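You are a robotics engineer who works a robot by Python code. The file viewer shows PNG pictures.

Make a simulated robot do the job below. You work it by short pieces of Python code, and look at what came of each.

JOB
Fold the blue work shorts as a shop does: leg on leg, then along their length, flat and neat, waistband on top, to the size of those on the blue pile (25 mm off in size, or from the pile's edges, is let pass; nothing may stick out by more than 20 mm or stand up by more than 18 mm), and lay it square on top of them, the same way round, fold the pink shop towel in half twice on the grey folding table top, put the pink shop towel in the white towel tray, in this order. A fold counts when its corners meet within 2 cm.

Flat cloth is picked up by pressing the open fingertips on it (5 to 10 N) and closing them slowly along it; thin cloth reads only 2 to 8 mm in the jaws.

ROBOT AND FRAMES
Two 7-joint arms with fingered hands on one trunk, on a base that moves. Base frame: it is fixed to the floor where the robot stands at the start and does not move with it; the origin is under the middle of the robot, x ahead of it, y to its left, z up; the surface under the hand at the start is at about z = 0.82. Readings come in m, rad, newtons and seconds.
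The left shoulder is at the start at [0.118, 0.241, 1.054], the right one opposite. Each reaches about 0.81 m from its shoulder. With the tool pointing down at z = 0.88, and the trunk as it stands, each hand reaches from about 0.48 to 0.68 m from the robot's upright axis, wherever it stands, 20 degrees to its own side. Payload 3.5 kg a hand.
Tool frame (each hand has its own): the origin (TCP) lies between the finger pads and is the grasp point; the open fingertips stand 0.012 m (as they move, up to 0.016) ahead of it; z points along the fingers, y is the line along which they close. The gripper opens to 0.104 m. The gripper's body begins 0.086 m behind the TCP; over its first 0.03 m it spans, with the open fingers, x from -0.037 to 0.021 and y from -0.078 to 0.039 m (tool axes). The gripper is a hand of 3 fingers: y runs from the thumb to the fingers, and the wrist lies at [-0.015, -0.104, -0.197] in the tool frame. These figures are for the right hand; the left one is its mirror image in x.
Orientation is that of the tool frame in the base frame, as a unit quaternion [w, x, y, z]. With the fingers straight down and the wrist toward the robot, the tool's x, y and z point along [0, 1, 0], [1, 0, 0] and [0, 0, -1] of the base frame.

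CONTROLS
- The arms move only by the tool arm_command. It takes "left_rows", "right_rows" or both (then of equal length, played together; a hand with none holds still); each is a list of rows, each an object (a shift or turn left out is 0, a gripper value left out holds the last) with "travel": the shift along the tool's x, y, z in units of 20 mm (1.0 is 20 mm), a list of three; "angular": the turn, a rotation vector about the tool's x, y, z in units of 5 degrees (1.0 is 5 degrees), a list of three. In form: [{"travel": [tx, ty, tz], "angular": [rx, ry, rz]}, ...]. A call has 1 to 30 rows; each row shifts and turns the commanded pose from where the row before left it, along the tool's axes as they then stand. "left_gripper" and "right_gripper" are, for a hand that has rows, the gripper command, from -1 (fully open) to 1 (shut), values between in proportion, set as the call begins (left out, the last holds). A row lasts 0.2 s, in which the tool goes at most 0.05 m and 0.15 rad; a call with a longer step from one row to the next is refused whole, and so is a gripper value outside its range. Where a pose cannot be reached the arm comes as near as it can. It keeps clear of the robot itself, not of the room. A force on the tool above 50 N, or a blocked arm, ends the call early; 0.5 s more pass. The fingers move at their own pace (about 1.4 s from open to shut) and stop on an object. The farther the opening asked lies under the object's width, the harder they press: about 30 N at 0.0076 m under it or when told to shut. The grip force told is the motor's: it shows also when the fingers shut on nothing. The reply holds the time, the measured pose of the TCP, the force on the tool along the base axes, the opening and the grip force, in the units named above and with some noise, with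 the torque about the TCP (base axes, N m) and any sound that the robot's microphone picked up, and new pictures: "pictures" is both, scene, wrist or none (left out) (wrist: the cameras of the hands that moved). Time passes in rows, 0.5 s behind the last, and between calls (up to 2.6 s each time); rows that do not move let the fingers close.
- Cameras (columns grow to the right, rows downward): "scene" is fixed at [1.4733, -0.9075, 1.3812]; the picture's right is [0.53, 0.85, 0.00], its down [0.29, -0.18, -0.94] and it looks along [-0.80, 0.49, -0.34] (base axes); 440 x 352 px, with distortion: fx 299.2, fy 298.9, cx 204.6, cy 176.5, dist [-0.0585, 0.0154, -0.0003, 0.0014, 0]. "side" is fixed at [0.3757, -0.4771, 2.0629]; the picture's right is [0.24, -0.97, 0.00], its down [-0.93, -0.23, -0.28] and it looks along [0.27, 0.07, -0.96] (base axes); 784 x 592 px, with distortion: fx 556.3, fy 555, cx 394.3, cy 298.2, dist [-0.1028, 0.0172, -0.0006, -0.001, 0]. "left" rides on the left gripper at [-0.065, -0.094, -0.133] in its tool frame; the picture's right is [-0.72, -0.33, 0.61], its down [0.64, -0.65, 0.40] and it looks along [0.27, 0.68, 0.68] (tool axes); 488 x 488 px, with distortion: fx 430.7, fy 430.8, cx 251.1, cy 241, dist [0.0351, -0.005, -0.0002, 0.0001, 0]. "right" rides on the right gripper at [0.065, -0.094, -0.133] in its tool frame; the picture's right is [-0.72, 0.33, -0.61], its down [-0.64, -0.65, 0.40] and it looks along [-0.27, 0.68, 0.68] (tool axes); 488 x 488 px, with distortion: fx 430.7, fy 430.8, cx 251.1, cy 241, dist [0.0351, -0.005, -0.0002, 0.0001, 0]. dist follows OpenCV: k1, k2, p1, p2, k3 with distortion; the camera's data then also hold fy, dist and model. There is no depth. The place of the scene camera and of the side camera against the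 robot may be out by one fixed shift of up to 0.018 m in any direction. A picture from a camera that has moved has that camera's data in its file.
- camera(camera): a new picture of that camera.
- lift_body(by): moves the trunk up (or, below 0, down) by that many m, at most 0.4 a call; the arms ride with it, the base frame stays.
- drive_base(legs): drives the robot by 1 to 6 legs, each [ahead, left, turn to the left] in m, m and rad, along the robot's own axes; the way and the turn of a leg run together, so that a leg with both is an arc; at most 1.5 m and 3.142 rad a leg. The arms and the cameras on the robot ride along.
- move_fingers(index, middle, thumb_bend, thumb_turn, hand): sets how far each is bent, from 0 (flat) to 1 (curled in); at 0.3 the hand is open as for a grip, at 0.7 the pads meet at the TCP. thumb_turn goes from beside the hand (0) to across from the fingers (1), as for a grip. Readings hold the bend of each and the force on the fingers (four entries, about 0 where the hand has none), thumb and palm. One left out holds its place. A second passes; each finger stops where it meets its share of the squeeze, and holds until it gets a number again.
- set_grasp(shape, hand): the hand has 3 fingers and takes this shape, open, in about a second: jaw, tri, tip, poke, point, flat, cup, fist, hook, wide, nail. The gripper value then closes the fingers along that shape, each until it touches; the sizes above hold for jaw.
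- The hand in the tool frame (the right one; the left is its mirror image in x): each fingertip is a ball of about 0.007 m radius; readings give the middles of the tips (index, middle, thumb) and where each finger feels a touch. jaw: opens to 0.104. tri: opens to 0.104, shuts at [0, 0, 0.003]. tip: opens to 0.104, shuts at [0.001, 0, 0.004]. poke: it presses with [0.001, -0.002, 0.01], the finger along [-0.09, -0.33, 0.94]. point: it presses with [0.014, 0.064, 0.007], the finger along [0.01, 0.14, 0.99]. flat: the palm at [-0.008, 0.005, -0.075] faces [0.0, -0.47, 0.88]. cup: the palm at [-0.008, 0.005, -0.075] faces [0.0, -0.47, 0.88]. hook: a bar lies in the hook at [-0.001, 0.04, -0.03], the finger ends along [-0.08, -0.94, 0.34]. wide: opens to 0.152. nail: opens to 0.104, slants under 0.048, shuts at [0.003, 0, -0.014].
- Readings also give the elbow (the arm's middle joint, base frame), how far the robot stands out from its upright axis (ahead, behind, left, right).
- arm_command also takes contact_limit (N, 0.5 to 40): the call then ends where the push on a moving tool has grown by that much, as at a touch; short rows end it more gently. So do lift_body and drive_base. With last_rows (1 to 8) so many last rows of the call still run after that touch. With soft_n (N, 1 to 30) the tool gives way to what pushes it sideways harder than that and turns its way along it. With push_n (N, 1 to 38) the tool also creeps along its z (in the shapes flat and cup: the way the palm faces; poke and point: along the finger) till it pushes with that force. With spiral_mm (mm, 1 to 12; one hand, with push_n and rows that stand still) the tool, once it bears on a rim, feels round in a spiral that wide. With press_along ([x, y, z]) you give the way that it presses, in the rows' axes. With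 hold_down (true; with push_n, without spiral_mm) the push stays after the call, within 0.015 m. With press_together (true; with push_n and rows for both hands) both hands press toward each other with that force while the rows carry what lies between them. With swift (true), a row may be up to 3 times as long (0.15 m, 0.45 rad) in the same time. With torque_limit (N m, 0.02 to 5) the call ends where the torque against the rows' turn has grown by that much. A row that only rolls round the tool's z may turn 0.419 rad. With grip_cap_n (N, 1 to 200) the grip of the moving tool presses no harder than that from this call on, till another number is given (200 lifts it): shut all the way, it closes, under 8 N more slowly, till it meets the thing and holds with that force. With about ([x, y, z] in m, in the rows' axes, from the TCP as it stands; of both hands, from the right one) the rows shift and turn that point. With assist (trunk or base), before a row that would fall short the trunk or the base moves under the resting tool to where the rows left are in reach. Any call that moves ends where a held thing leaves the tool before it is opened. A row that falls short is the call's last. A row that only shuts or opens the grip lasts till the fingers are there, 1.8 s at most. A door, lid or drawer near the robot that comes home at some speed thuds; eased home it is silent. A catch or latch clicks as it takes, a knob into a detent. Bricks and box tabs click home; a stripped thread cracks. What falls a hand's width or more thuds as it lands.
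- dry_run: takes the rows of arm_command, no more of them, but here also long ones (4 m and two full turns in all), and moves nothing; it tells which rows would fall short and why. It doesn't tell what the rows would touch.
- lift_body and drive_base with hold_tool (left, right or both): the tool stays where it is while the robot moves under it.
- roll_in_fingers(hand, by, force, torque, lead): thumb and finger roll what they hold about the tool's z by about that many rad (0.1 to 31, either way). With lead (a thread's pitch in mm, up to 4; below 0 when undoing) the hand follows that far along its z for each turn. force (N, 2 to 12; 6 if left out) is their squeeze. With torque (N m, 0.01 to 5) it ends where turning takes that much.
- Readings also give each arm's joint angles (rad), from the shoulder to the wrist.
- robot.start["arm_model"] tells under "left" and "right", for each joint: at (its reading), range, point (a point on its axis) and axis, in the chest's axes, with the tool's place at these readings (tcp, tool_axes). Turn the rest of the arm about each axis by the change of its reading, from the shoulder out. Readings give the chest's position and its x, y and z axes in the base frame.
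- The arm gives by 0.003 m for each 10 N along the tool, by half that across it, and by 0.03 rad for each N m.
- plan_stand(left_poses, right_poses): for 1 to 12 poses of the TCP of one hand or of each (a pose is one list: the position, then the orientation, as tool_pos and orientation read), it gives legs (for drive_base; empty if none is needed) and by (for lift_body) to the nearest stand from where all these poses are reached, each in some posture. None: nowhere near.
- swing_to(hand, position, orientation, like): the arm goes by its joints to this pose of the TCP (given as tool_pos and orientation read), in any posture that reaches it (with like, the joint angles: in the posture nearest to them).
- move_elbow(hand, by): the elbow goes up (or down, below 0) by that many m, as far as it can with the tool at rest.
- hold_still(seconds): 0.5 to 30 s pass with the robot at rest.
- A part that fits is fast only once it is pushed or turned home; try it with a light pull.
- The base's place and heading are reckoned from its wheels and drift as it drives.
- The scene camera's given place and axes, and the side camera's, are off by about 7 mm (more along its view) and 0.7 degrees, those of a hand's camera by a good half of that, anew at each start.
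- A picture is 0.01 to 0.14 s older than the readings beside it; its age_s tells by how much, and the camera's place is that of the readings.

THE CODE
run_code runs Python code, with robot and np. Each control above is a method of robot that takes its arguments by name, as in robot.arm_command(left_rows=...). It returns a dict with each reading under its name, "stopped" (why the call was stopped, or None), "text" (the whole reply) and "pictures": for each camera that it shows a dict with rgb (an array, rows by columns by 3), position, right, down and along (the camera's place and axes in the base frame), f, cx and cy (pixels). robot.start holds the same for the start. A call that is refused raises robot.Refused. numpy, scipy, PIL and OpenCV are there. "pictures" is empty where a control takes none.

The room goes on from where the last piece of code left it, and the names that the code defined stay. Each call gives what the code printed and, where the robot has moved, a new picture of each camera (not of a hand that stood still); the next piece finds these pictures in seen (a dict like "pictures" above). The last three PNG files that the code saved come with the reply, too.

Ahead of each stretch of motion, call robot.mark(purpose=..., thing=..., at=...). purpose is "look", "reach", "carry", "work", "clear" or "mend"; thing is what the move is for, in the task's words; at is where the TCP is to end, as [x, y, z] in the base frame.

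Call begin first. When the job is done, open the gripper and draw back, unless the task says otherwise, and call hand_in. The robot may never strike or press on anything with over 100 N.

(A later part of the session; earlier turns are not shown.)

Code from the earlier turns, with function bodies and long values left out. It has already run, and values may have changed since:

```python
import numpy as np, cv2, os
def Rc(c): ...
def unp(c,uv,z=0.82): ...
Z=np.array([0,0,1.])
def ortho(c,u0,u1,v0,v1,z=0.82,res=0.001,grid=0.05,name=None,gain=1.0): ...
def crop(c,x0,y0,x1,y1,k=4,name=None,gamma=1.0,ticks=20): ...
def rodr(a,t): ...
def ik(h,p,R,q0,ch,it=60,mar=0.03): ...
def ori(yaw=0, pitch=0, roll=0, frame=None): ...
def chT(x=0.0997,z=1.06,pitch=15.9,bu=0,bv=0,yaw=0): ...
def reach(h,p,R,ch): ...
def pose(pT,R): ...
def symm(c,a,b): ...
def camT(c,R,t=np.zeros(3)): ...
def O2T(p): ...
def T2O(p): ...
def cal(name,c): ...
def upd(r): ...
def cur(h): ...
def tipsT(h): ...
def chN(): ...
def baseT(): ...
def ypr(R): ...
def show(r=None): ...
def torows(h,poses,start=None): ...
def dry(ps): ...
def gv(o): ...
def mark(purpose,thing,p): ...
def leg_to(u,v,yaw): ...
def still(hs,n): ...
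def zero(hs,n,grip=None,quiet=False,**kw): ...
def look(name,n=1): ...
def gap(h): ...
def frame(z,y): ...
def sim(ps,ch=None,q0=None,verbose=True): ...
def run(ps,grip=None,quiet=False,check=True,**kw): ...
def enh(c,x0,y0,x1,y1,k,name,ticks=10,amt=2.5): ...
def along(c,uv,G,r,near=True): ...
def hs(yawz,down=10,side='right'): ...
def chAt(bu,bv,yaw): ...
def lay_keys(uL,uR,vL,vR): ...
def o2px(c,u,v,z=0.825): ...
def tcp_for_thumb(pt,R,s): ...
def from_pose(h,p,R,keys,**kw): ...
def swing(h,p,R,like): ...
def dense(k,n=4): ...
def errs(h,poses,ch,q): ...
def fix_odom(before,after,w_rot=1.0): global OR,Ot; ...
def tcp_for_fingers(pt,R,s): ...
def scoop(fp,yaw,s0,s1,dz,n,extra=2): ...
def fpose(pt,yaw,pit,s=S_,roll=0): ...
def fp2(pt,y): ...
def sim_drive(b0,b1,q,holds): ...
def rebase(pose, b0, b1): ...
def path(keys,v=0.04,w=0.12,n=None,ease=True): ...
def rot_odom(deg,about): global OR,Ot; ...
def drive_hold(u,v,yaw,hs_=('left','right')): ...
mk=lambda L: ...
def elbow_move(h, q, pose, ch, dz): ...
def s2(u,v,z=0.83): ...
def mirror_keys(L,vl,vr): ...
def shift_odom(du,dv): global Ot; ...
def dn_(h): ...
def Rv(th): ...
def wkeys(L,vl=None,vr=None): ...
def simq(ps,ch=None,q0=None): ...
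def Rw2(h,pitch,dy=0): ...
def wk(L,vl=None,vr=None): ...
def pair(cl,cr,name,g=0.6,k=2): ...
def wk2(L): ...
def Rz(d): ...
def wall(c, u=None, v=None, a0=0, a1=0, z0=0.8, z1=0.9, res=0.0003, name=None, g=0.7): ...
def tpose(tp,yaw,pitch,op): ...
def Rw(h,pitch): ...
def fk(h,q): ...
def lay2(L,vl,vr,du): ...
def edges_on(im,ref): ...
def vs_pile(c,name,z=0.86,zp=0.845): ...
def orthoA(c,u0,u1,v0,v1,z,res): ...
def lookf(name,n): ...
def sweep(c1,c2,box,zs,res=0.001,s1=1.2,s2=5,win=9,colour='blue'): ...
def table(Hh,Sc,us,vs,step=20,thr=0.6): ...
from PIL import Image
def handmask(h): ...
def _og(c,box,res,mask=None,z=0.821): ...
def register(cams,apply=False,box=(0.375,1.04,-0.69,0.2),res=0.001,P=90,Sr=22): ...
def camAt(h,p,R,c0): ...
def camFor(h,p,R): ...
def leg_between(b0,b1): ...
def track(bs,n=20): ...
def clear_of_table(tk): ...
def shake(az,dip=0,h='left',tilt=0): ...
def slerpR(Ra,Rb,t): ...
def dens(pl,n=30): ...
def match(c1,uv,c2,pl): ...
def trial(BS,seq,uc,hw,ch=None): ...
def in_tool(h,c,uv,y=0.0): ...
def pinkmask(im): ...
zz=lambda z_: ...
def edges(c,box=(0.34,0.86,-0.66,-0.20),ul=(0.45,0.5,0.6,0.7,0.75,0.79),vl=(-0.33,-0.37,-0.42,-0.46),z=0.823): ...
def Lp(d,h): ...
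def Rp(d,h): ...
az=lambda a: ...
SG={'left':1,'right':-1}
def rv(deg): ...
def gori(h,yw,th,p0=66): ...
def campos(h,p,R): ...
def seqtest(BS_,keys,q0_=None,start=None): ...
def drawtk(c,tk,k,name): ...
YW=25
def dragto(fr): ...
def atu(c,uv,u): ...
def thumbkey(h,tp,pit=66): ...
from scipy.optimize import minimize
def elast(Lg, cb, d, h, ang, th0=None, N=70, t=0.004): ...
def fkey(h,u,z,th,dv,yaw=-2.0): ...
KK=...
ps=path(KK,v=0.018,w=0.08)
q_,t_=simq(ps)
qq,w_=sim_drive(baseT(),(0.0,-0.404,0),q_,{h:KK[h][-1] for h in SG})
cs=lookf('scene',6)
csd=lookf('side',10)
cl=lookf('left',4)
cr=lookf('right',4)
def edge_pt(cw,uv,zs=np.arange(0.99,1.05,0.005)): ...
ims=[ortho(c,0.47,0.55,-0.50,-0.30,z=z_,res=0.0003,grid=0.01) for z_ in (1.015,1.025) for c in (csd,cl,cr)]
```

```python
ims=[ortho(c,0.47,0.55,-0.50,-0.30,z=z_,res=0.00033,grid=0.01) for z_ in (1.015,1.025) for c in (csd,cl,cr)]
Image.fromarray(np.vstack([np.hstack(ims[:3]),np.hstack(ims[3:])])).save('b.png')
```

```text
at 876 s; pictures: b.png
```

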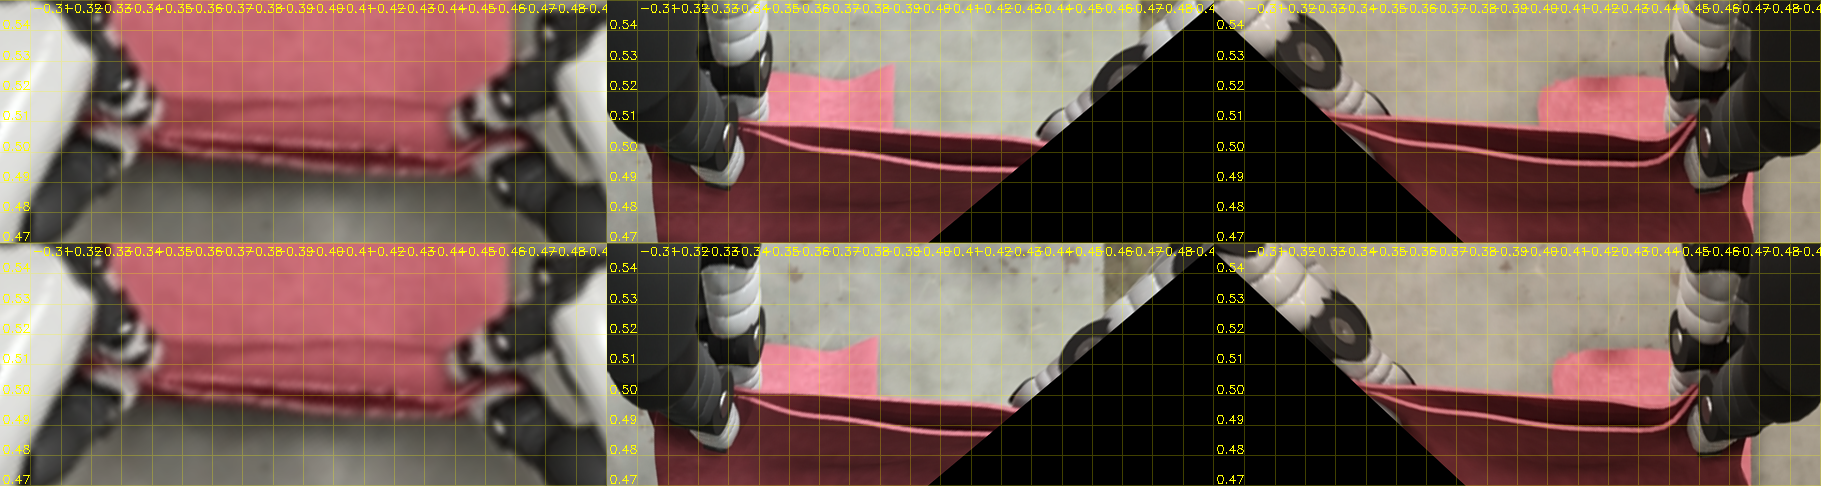

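```python
mark('work','pink shop towel',cur('left')[0])
r=drive_hold(0.0,-0.405,0.5)
cl=lookf('left',5);cr=lookf('right',5)
o=register({'left':cl,'right':cr},P=70,Sr=14)
csd=lookf('side',8);ortho(csd,0.40,0.80,-0.60,-0.2,z=0.823,res=0.0006,name='a.png')
ortho(csd,0.47,0.55,-0.50,-0.30,z=1.015,res=0.00033,grid=0.01,name='b.png')
edges(csd,ul=(0.6,0.65,0.69),vl=(-0.35,-0.37,-0.39,-0.42,-0.45))
```

```text
odom fix [ 0.0004  0.0002 -0.0005]
left [ 0.5143 -0.3384  1.0128] [-11.7   6.  -21.9] F [-0.2 -3.7  0.1] open 0.0 grip 29.4 ff [0.1, 0.0, 0.0, 0.0, 0.1, 0.0] elb [0.36 0.01 1.04]
right [ 0.5089 -0.4647  1.0119] [ 7.9  6.2 22.1] F [-0.6  2.9 -0.6] open 0.0 grip 30.4 ff [0.0, 0.0, 0.0, 0.0, 0.0, 0.0] elb [ 0.37 -0.81  1.04]
t 880.8 base [-0.001 -0.405  0.28 ] chest [ 0.0992 -0.4047  1.0607]
left 2 at [ 0.699 -0.142] shift [0.004 0.001] sd [0. 0.]
right 12 at [ 0.789 -0.284] shift [-0.002  0.003] sd [0.0003 0.    ]
centre [ 0.776 -0.264] du,dv [-0.0011  0.0027] rot deg -0.63
u 0.6 v from -0.3165 to -0.4925 w 0.176
u 0.65 v from -0.318 to -0.493 w 0.175
u 0.69 v from -0.318 to -0.4935 w 0.1755
v -0.35 u from 0.5 to 0.705 l 0.205
v -0.37 u from 0.497 to 0.703 l 0.206
v -0.39 u from 0.4975 to 0.703 l 0.2055
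v -0.42 u from 0.494 to 0.7025 l 0.2085
v -0.45 u from 0.493 to 0.7015 l 0.2085
at 881 s; pictures: scene, side, a.png, b.png
```

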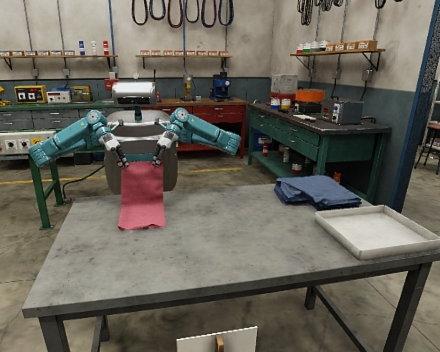

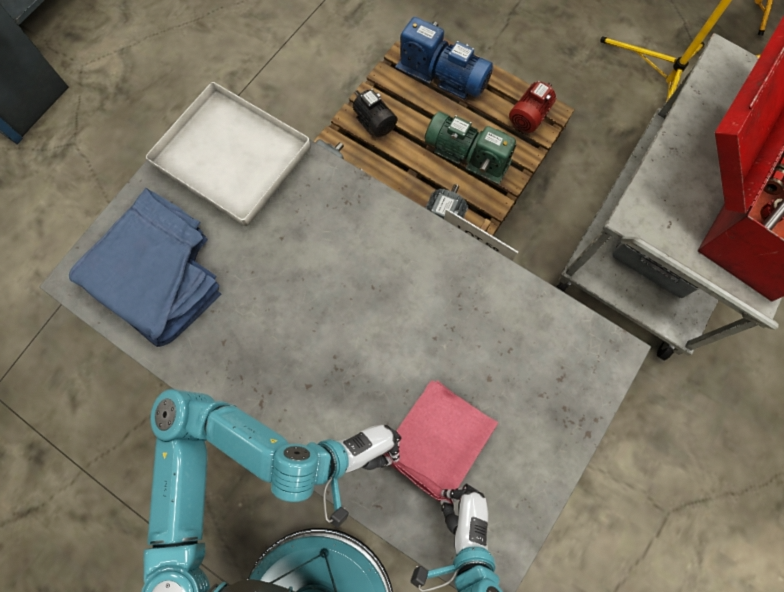

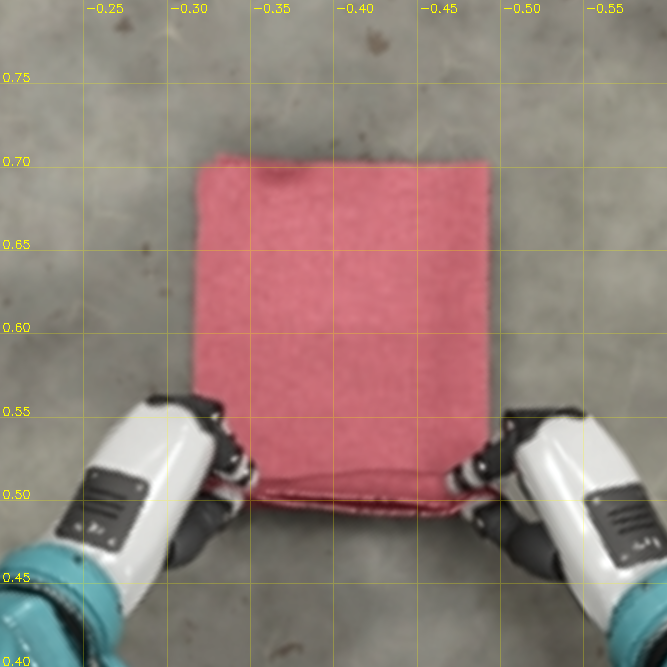

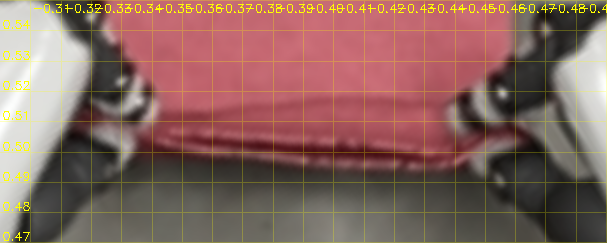

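```python
shift_odom(0,0.001)
cs=lookf('scene',6)
print([atu(cs,uv,0.512).round(4) for uv in ((162.3,168),(120.5,172),(162.3,190),(120.5,192))],[atu(cs,uv,0.70).round(4) for uv in ((164.8,225),(117.7,226))])
def fkey(h,u,z,th,vc_,yaw=-1.2,hs_=0.0625):
    return (np.array([u+SG[h]*hs_*np.sin(np.radians(-yaw)),vc_+SG[h]*hs_,z]),rodr(Z,np.radians(yaw))@gori(h,YW,th))
KK={h:[fkey(h,0.545,1.002,66,-0.404),fkey(h,0.602,0.946,74,-0.407)] for h in SG}
ps=path(KK,v=0.012,w=0.06)
print(len(ps['left']))
mark('work','pink shop towel',fkey('left',0.69,0.84,84,-0.408)[0])
run(ps)
csd=lookf('side',8);ortho(csd,0.40,0.80,-0.60,-0.2,z=0.835,res=0.0006,name='a.png')
edges(csd,ul=(0.52,0.65,0.69),vl=(-0.35,-0.37,-0.39,-0.42,-0.45),z=0.835)
cl=lookf('left',3);cr=lookf('right',3);pair(cl,cr,'b.png',g=0.7)
cs=lookf('scene',6); crop(cs,100,150,190,245,k=8,name='c.png')
```

```text
[array([ 0.512 , -0.3099,  0.9869]), array([ 0.512 , -0.4791,  0.9803]), array([ 0.512 , -0.3143,  0.8887]), array([ 0.512 , -0.4871,  0.8928])] [array([ 0.7   , -0.3198,  0.8247]), array([ 0.7   , -0.4903,  0.8376])]
11
left [ 0.6042 -0.3457  0.9466] [-11.3  -5.7 -24.1] F [-0.2 -0.6  0.1] open 0.0 grip 29.7 ff [0.0, 0.0, 0.1, 0.1, 0.0, 0.0] elb [ 0.38 -0.03  1.02]
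right [ 0.6015 -0.4701  0.9454] [ 8.8 -5.8 23.9] F [0.1 0.4 0.6] open 0.0 grip 30.5 ff [0.0, 0.1, 0.1, 0.1, 0.0, 0.0] elb [ 0.39 -0.78  1.01]
t 884.0 base [-0.001 -0.404  0.28 ] chest [ 0.0995 -0.4037  1.0607]
u 0.52 v from -0.3405 to -0.4905 w 0.15
u 0.65 v from -0.3455 to -0.489 w 0.1435
u 0.69 v from -0.3185 to -0.4925 w 0.174
v -0.35 u from 0.5085 to 0.7035 l 0.195
v -0.37 u from 0.5075 to 0.7015 l 0.194
v -0.39 u from 0.5065 to 0.701 l 0.1945
v -0.42 u from 0.5055 to 0.7005 l 0.195
v -0.45 u from 0.505 to 0.7 l 0.195
at 884 s; pictures: scene, right, left, side, a.png, b.png, c.png
```

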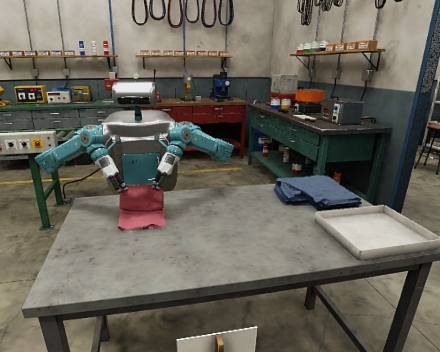

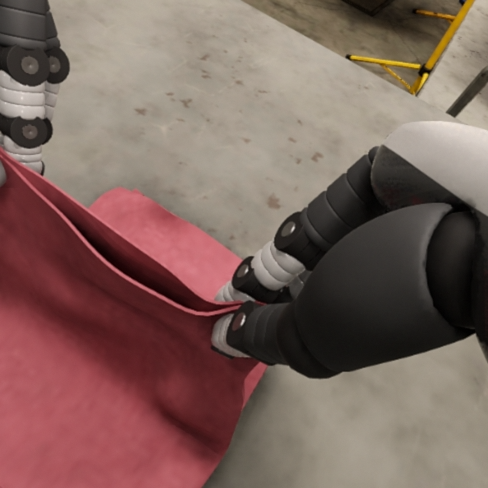

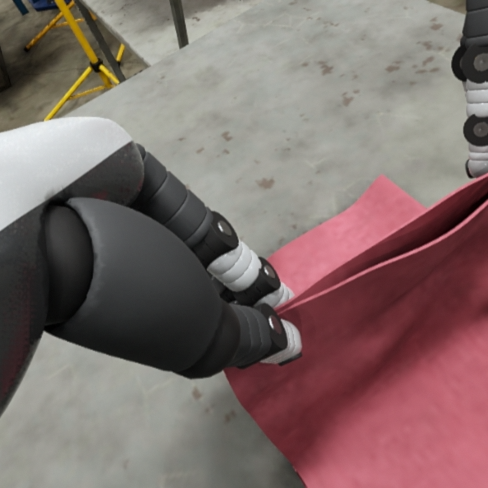

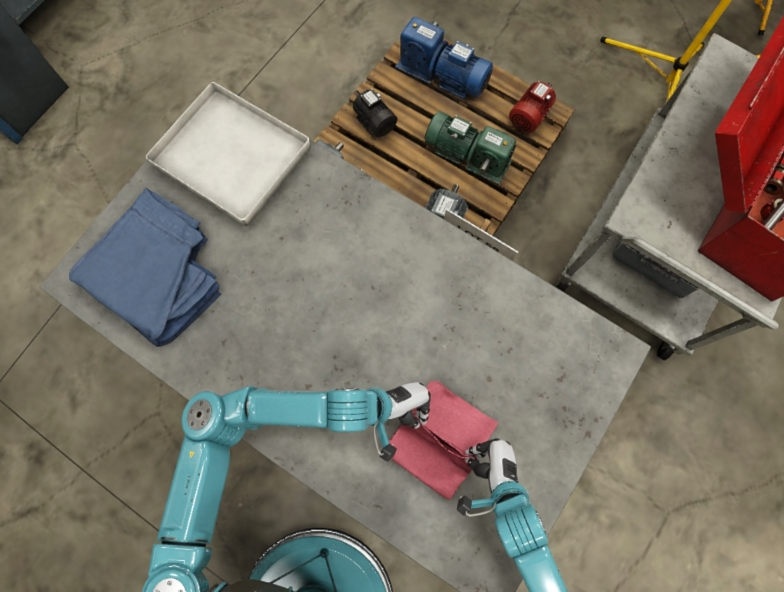

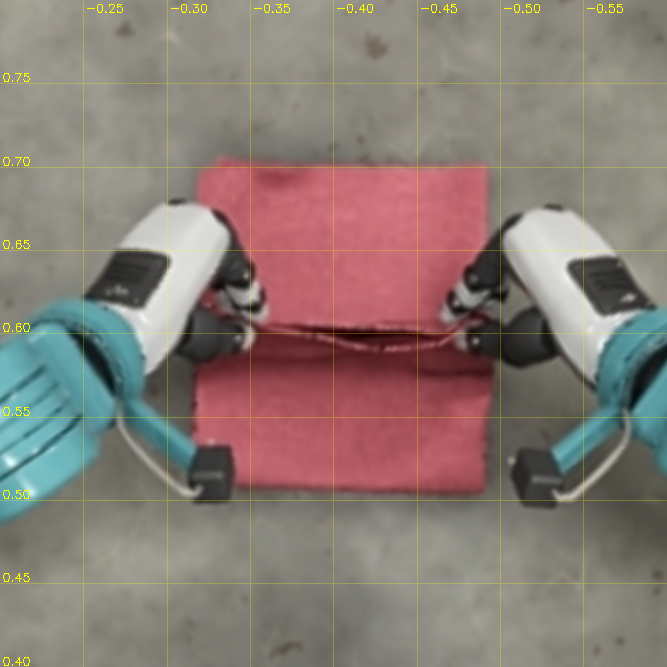

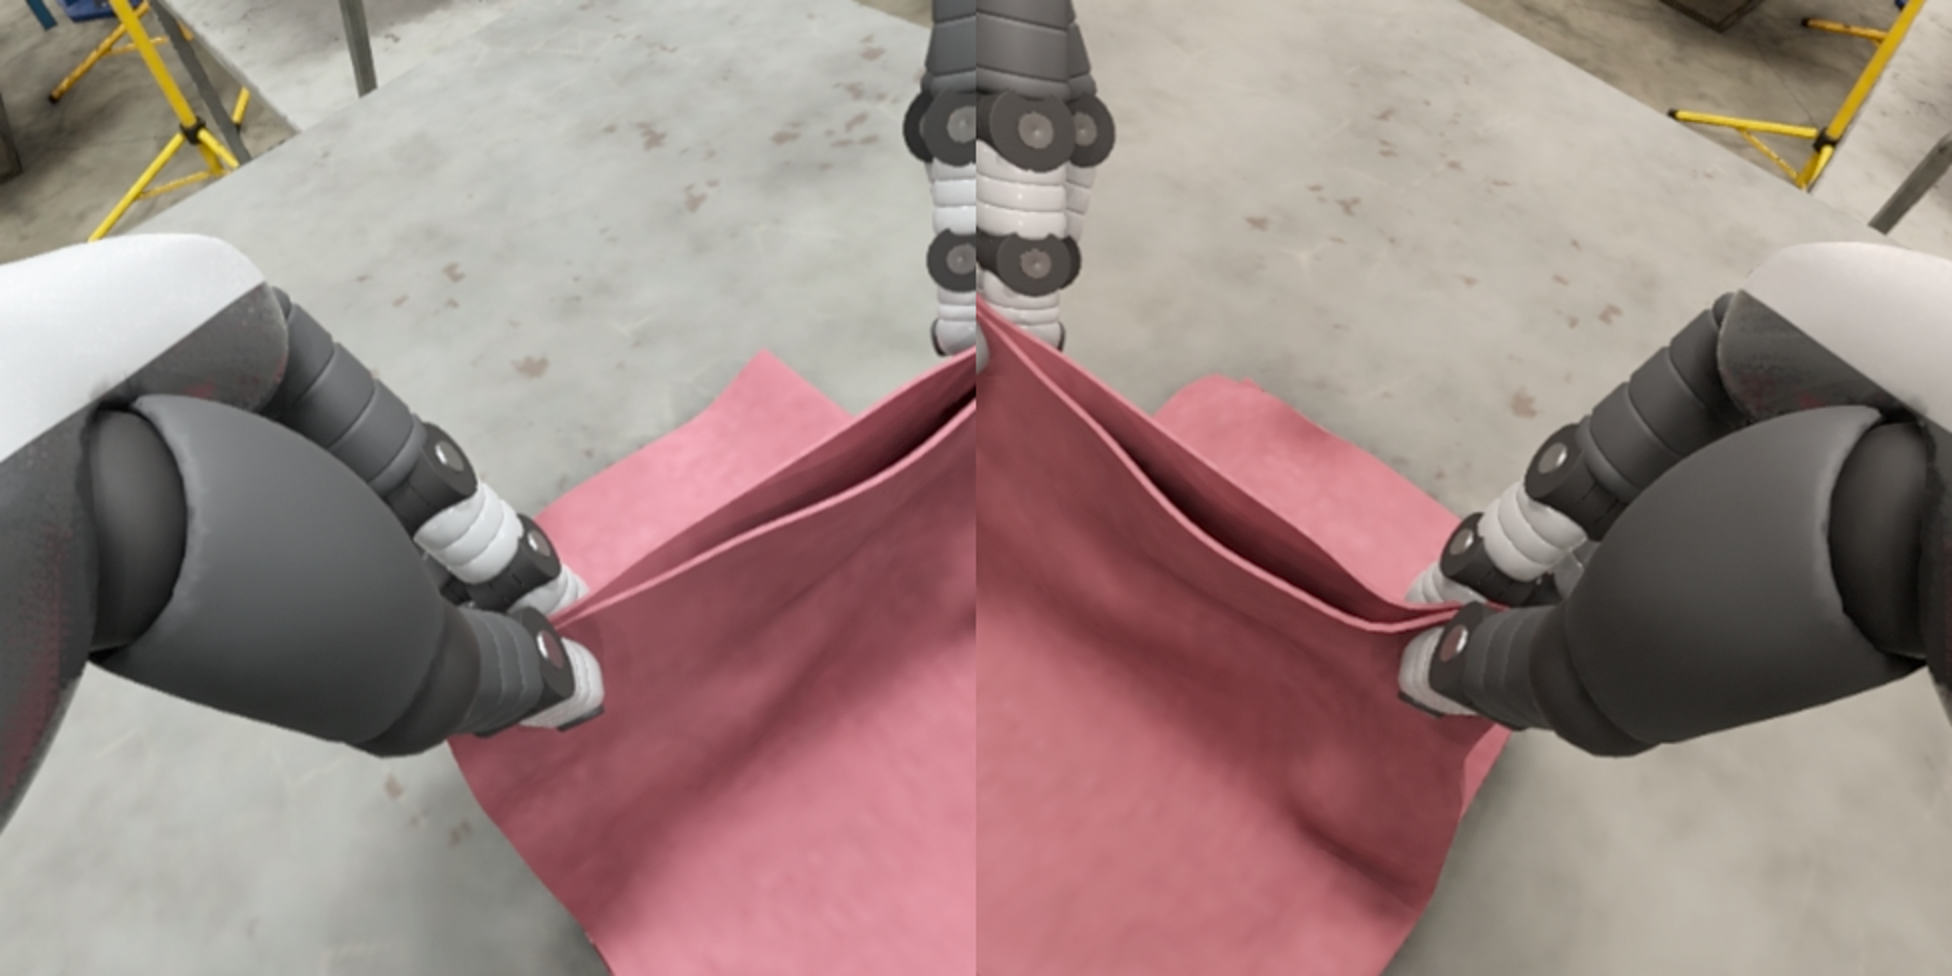

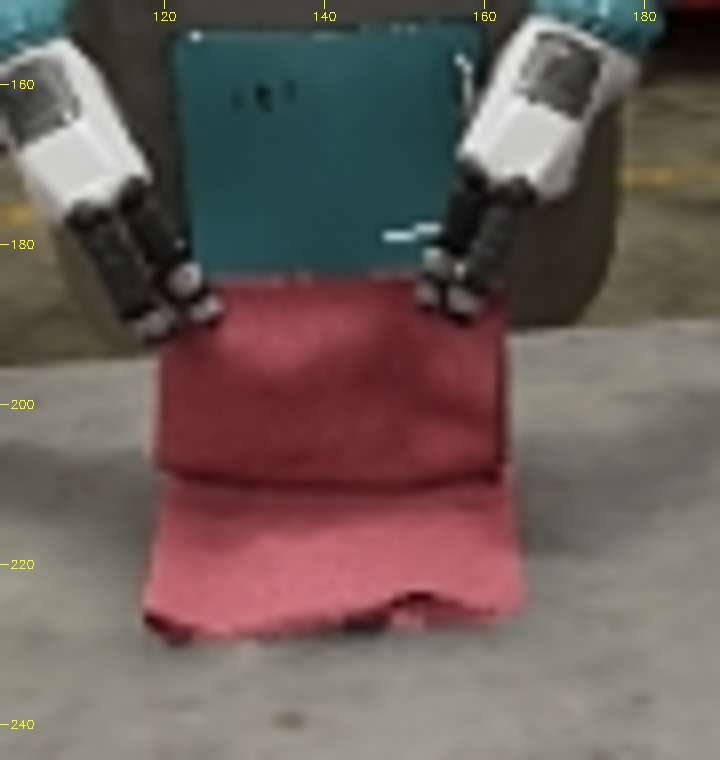

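```python
KK={h:[fkey(h,0.650,0.895,82,-0.4075),fkey(h,0.684,0.856,88,-0.408)] for h in SG}
ps=path(KK,v=0.012,w=0.06)
print(len(ps['left']),simq(ps)[1])
run(ps)
print(tipsT('left'),tipsT('right'))
csd=lookf('side',8);ortho(csd,0.45,0.78,-0.58,-0.24,z=0.835,res=0.0005,name='a.png')
edges(csd,ul=(0.52,0.56),vl=(-0.35,-0.37,-0.39,-0.42,-0.45),z=0.835)
cl=lookf('left',3);cr=lookf('right',3);pair(cl,cr,'b.png',g=0.7)
cs=lookf('scene',6); crop(cs,100,170,190,245,k=10,name='c.png')
```

```text
12 sim left err 0.0001 lowest joint over table 1.008 q [ 1.66  0.22 -1.09  0.84  1.38 -1.31  0.54] elbow [ 0.41 -0.12  1.01]
sim right err 0.0003 lowest joint over table 0.999 q [ 1.62  0.28 -1.05  0.95  1.32 -1.33  0.63] elbow [ 0.41 -0.7   1.  ]

left [ 0.6849 -0.3456  0.8556] [-11.6 -19.7 -26.7] F [-0.2 -1.7  0.6] open 0.0 grip 30.5 ff [0.0, 0.0, 0.0, 0.0, 0.0, 0.1] elb [ 0.41 -0.12  1.01]
right [ 0.682  -0.4704  0.8568] [  9.5 -19.5  26.9] F [-0.5  2.4 -0.4] open 0.0 grip 30.5 ff [0.0, 0.0, 0.0, 0.1, 0.0, 0.0] elb [ 0.41 -0.7   1.  ]
t 886.8 base [-0.001 -0.404  0.28 ] chest [ 0.0995 -0.4038  1.0607]
[[ 0.6853 -0.3531  0.8537]
 [ 0.6866 -0.3401  0.8473]
 [ 0.6748 -0.345   0.8553]] [[ 0.6834 -0.4621  0.8545]
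 [ 0.6808 -0.4804  0.8491]
 [ 0.6736 -0.469   0.8567]]
u 0.52 v from -0.318 to -0.493 w 0.175
u 0.56 v from -0.3165 to -0.492 w 0.1755
v -0.35 u from 0.511 to 0.6825 l 0.1715
v -0.37 u from 0.5105 to 0.7015 l 0.191
v -0.39 u from 0.51 to 0.702 l 0.192
v -0.42 u from 0.5095 to 0.701 l 0.1915
v -0.45 u from 0.509 to 0.7005 l 0.1915
at 887 s; pictures: scene, right, left, side, a.png, b.png, c.png
```

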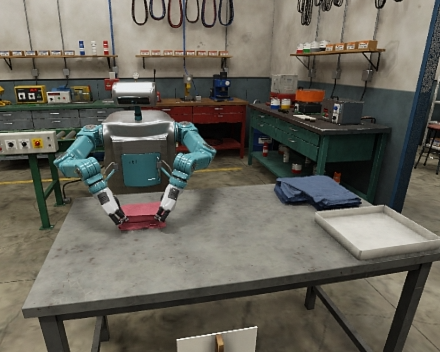

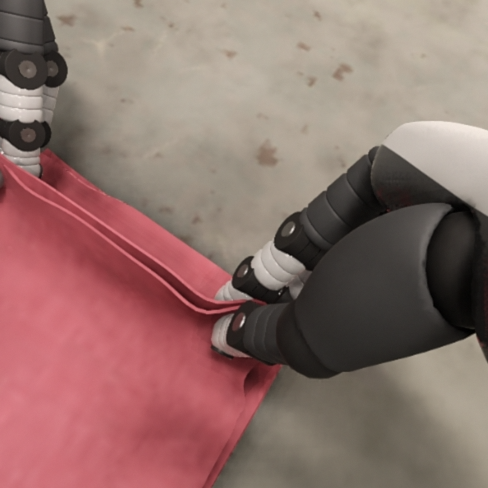

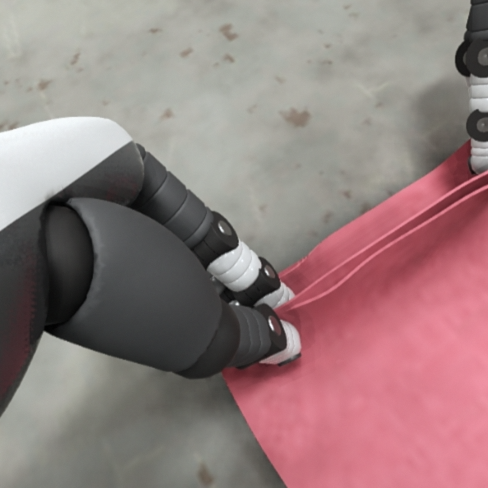

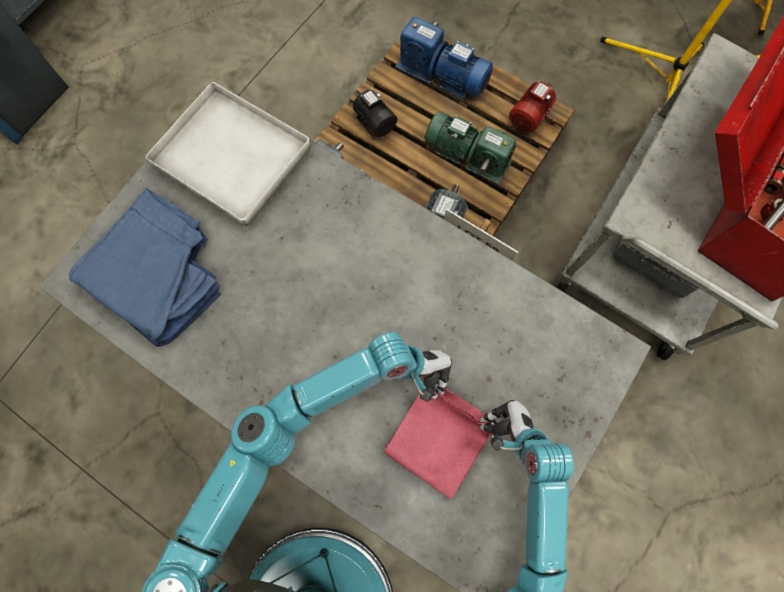

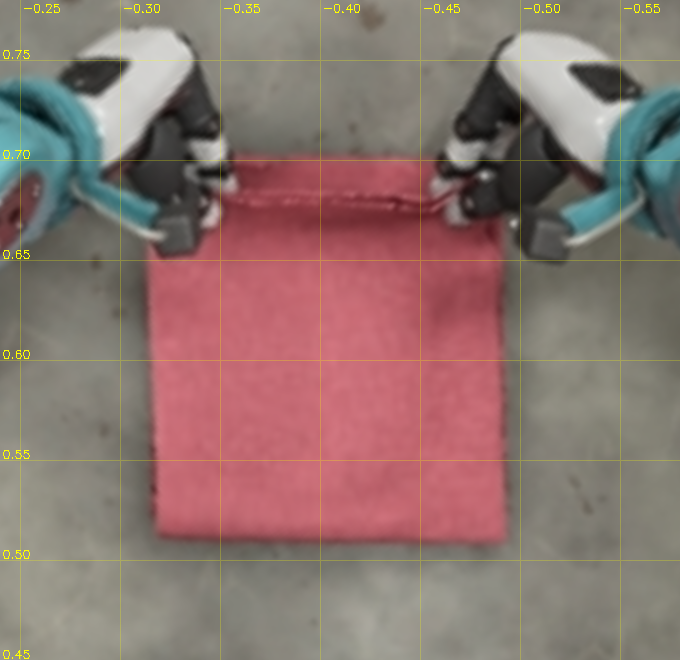

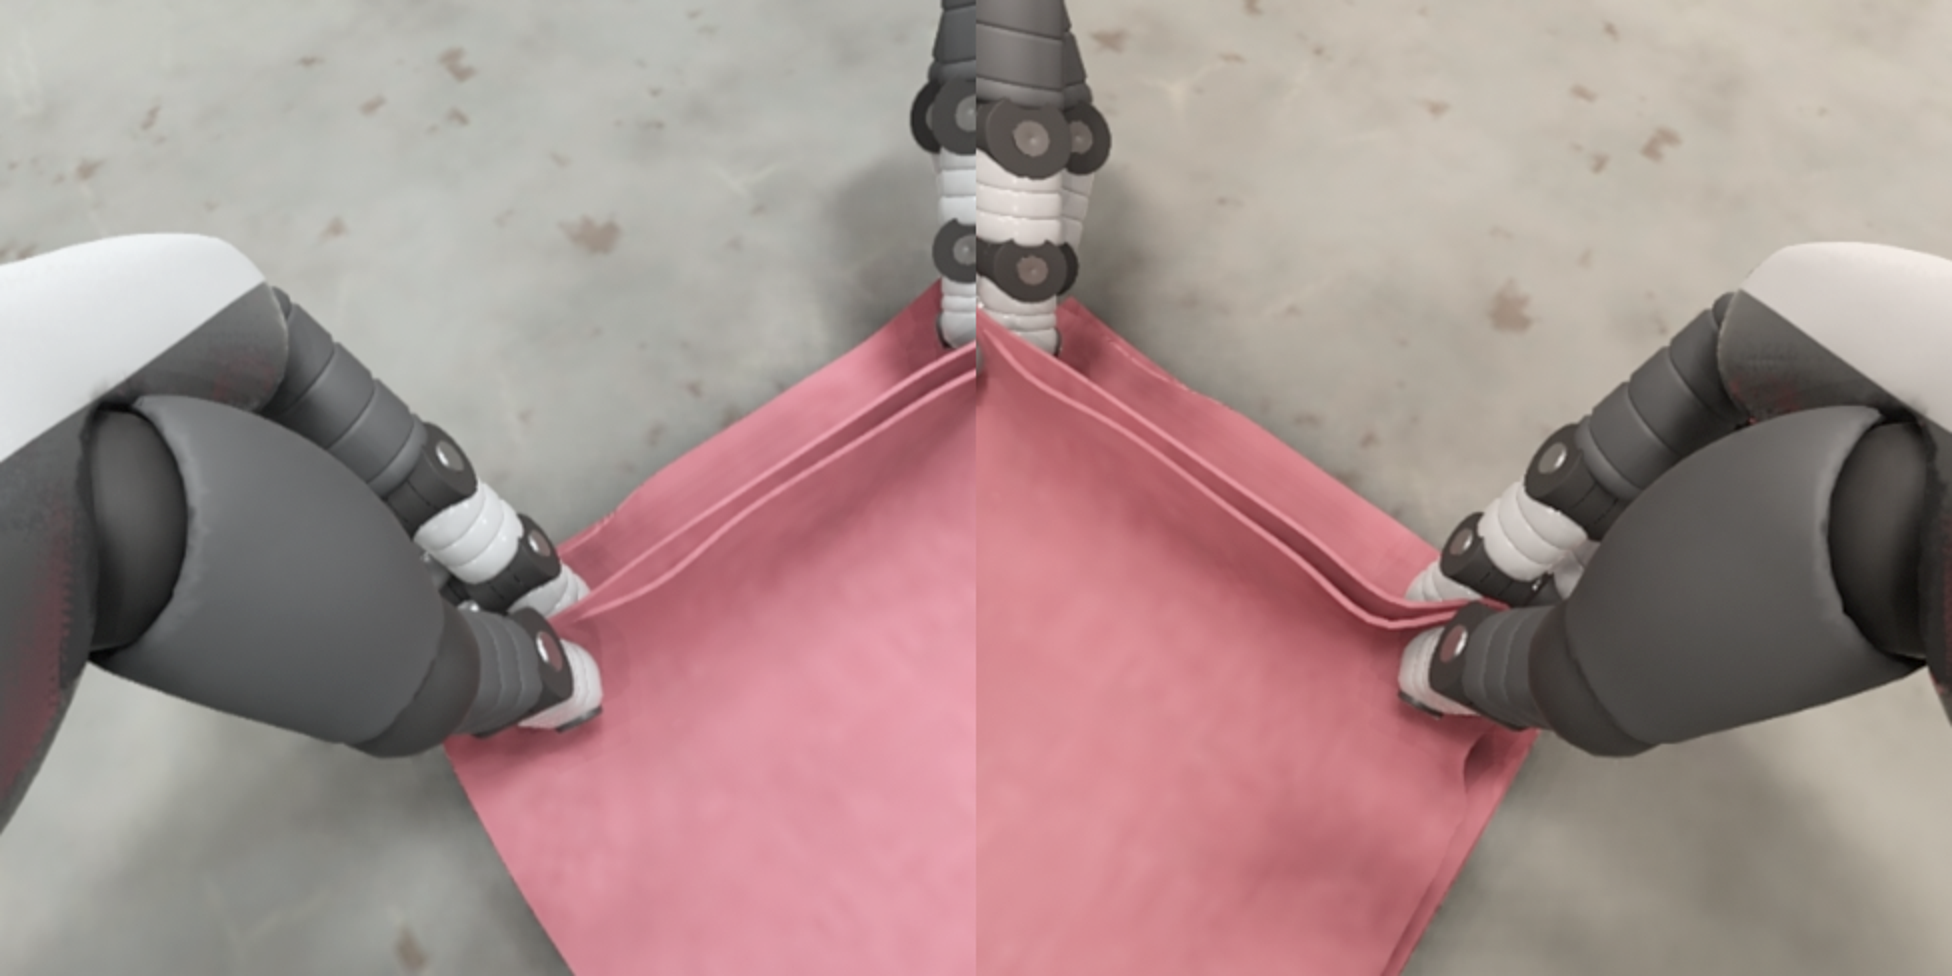

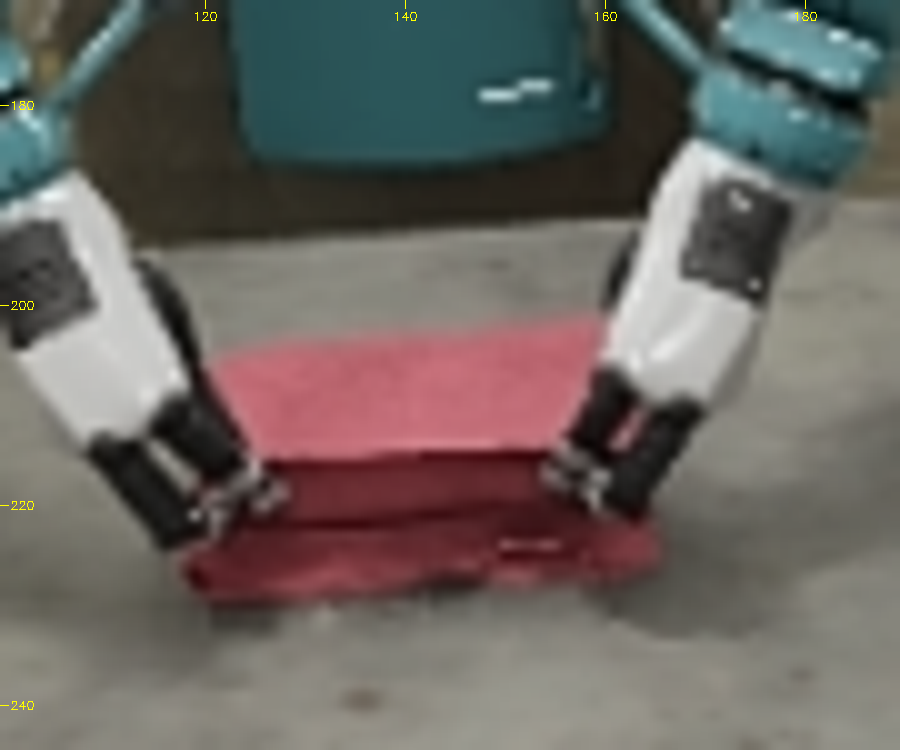

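```python
KK={h:[fkey(h,0.688,0.850,88,-0.4082,hs_=0.062)] for h in SG}
run(path(KK,n=2,ease=False),quiet=True)
mark('clear','pink shop towel',cur('left')[0])
zero(['left','right'],4,grip={h:gv(0.05) for h in SG})
print(tipsT('left'),tipsT('right'))
csd=lookf('side',8);ortho(csd,0.45,0.78,-0.58,-0.24,z=0.83,res=0.0005,name='a.png')
cl=lookf('left',3);cr=lookf('right',3);pair(cl,cr,'b.png',g=0.7)
cs=lookf('scene',6); crop(cs,100,170,190,245,k=10,name='c.png')
```

```text
left [ 0.6885 -0.345   0.8514] [-11.4 -19.5 -26.5] F [-0.2 -0.3 -0.5] open 0.0503 grip 0.0 ff [0.0, 0.0, 0.1, 0.0, 0.1, 0.0] elb [ 0.42 -0.12  1.01]
right [ 0.6873 -0.4718  0.849 ] [  9.  -20.   26.7] F [-0.3  0.2  0.1] open 0.0496 grip 0.1 ff [0.0, 0.1, 0.0, 0.0, 0.0, 0.0] elb [ 0.42 -0.7   1.  ]
t 889.2 base [-0.001 -0.404  0.28 ] chest [ 0.0996 -0.4037  1.0607]
[[ 0.7169 -0.358   0.8399]
 [ 0.717  -0.3428  0.8327]
 [ 0.6561 -0.3397  0.8597]] [[ 0.7163 -0.4605  0.8377]
 [ 0.7156 -0.4755  0.8303]
 [ 0.6558 -0.4758  0.8579]]
at 889 s; pictures: scene, right, left, side, a.png, b.png, c.png
```

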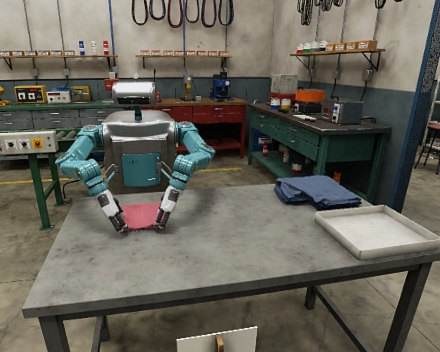

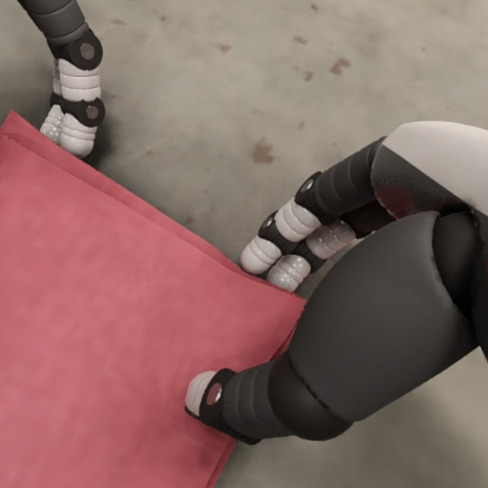

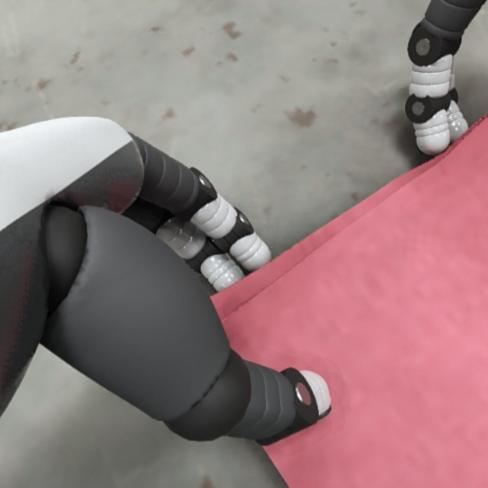

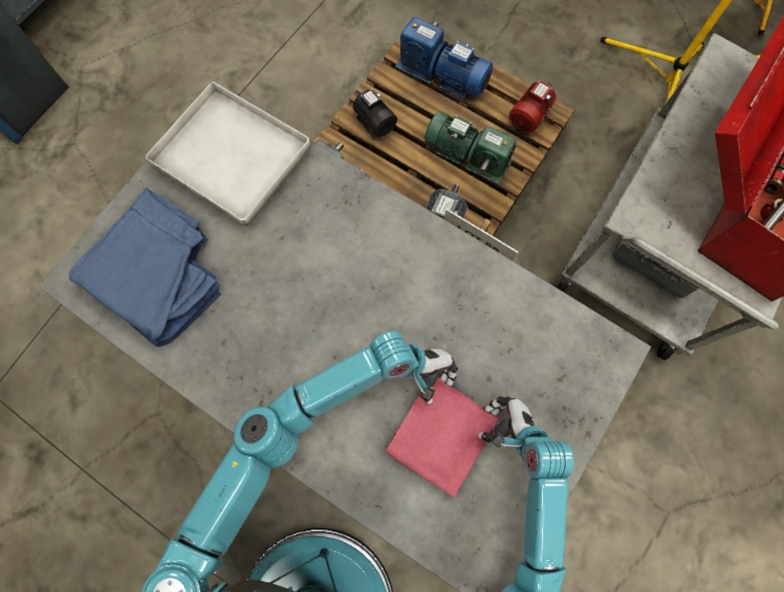

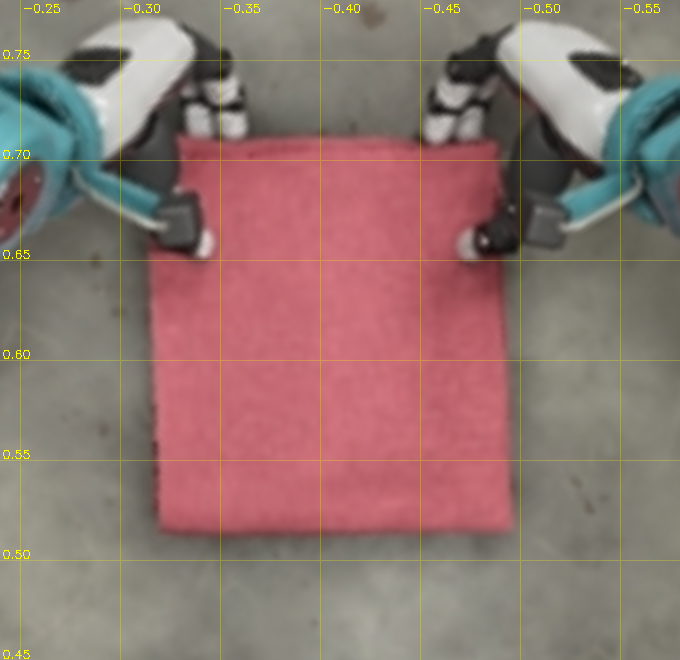

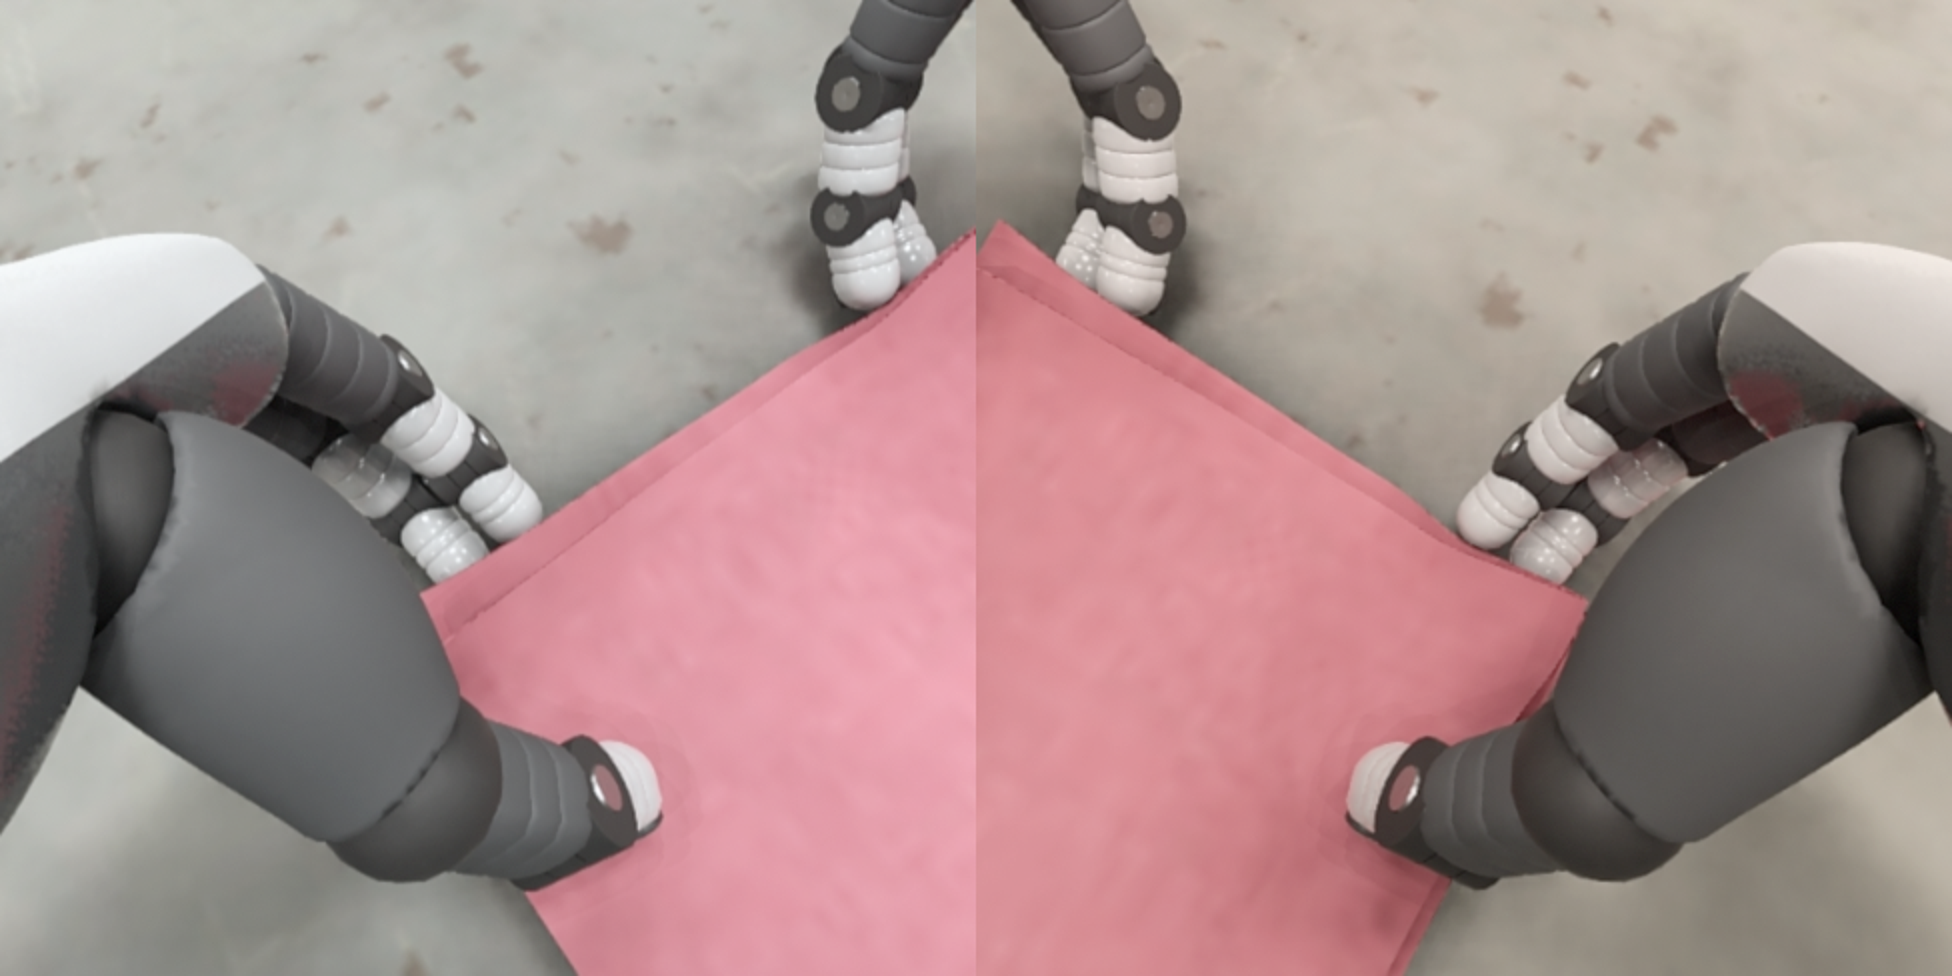

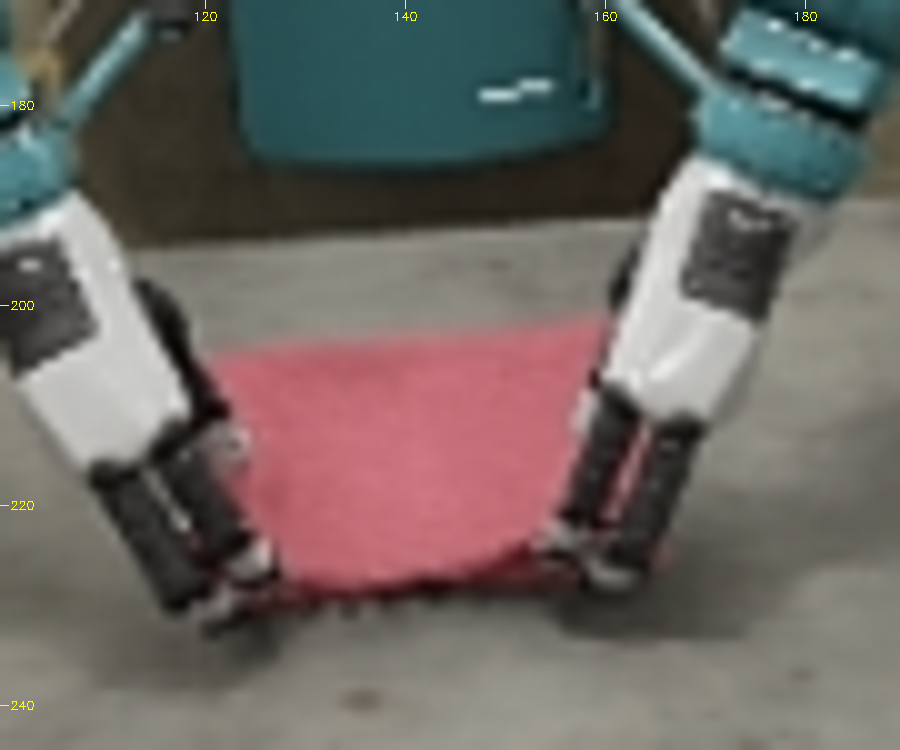

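```python
KK={}
for h in SG:
    p_,R_=cur(h); KK[h]=[(p_+[0.009,0,0.004],R_),(p_+[0.012,SG[h]*0.002,0.04],rv(-3)@R_)]
run(path(KK,v=0.012),quiet=True)
PV={'left':-0.339,'right':-0.475}
KK={h:[fpose((0.66,PV[h]+SG[h]*0.005,0.905),-SG[h]*18,-12),fpose((0.562,PV[h],0.905),-SG[h]*YW,-8)] for h in SG}
ps=path(KK,v=0.03,w=0.1); print(simq(ps)[1])
mark('reach','pink shop towel',KK['left'][-1][0])
run(ps,grip={h:-1 for h in SG})
csd=lookf('side',12);ortho(csd,0.45,0.78,-0.58,-0.24,z=0.828,res=0.0004,name='a.png')
edges(csd,ul=(0.6,0.65,0.68,0.695),vl=(-0.33,-0.35,-0.37,-0.39,-0.42,-0.45,-0.48),z=0.828)
cl=lookf('left',4);cr=lookf('right',4);pair(cl,cr,'b.png',g=0.8)
cs=lookf('scene',12); crop(cs,105,190,180,240,k=14,name='c.png')
```

```text
sim left err 0.0 lowest joint over table 1.038 q [ 1.76  0.61 -1.22  2.04  1.23 -1.58  0.92] elbow [ 0.38 -0.01  1.04]
sim right err 0.0 lowest joint over table 1.027 q [ 1.72  0.63 -1.16  2.06  1.22 -1.61  0.9 ] elbow [ 0.38 -0.8   1.03]

left [ 0.5093 -0.3131  0.9159] [-25.2  -7.9  -0.3] F [-0.2  0.3  0. ] open 0.0984 grip 0.1 ff [0.1, 0.0, 0.1, 0.0, 0.1, 0.0] elb [ 0.38 -0.01  1.04]
right [ 0.5093 -0.4992  0.9189] [25.1 -8.   0.1] F [-0.2  0.2 -0.2] open 0.0968 grip 0.1 ff [0.0, 0.0, 0.1, 0.0, 0.0, 0.0] elb [ 0.38 -0.8   1.03]
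t 893.2 base [-0.001 -0.404  0.28 ] chest [ 0.0995 -0.4037  1.0608]
u 0.6 v from -0.3165 to -0.4935 w 0.177
u 0.65 v from -0.3145 to -0.4915 w 0.177
u 0.68 v from -0.3135 to -0.4895 w 0.176
u 0.695 v from -0.314 to -0.4895 w 0.1755
v -0.33 u from 0.589 to 0.713 l 0.124
v -0.35 u from 0.5135 to 0.714 l 0.2005
v -0.37 u from 0.514 to 0.713 l 0.199
v -0.39 u from 0.5135 to 0.712 l 0.1985
v -0.42 u from 0.5135 to 0.7115 l 0.198
v -0.45 u from 0.5145 to 0.711 l 0.1965
v -0.48 u from 0.5155 to 0.711 l 0.1955
at 917 s; pictures: scene, right, left, side, a.png, b.png, c.png
```

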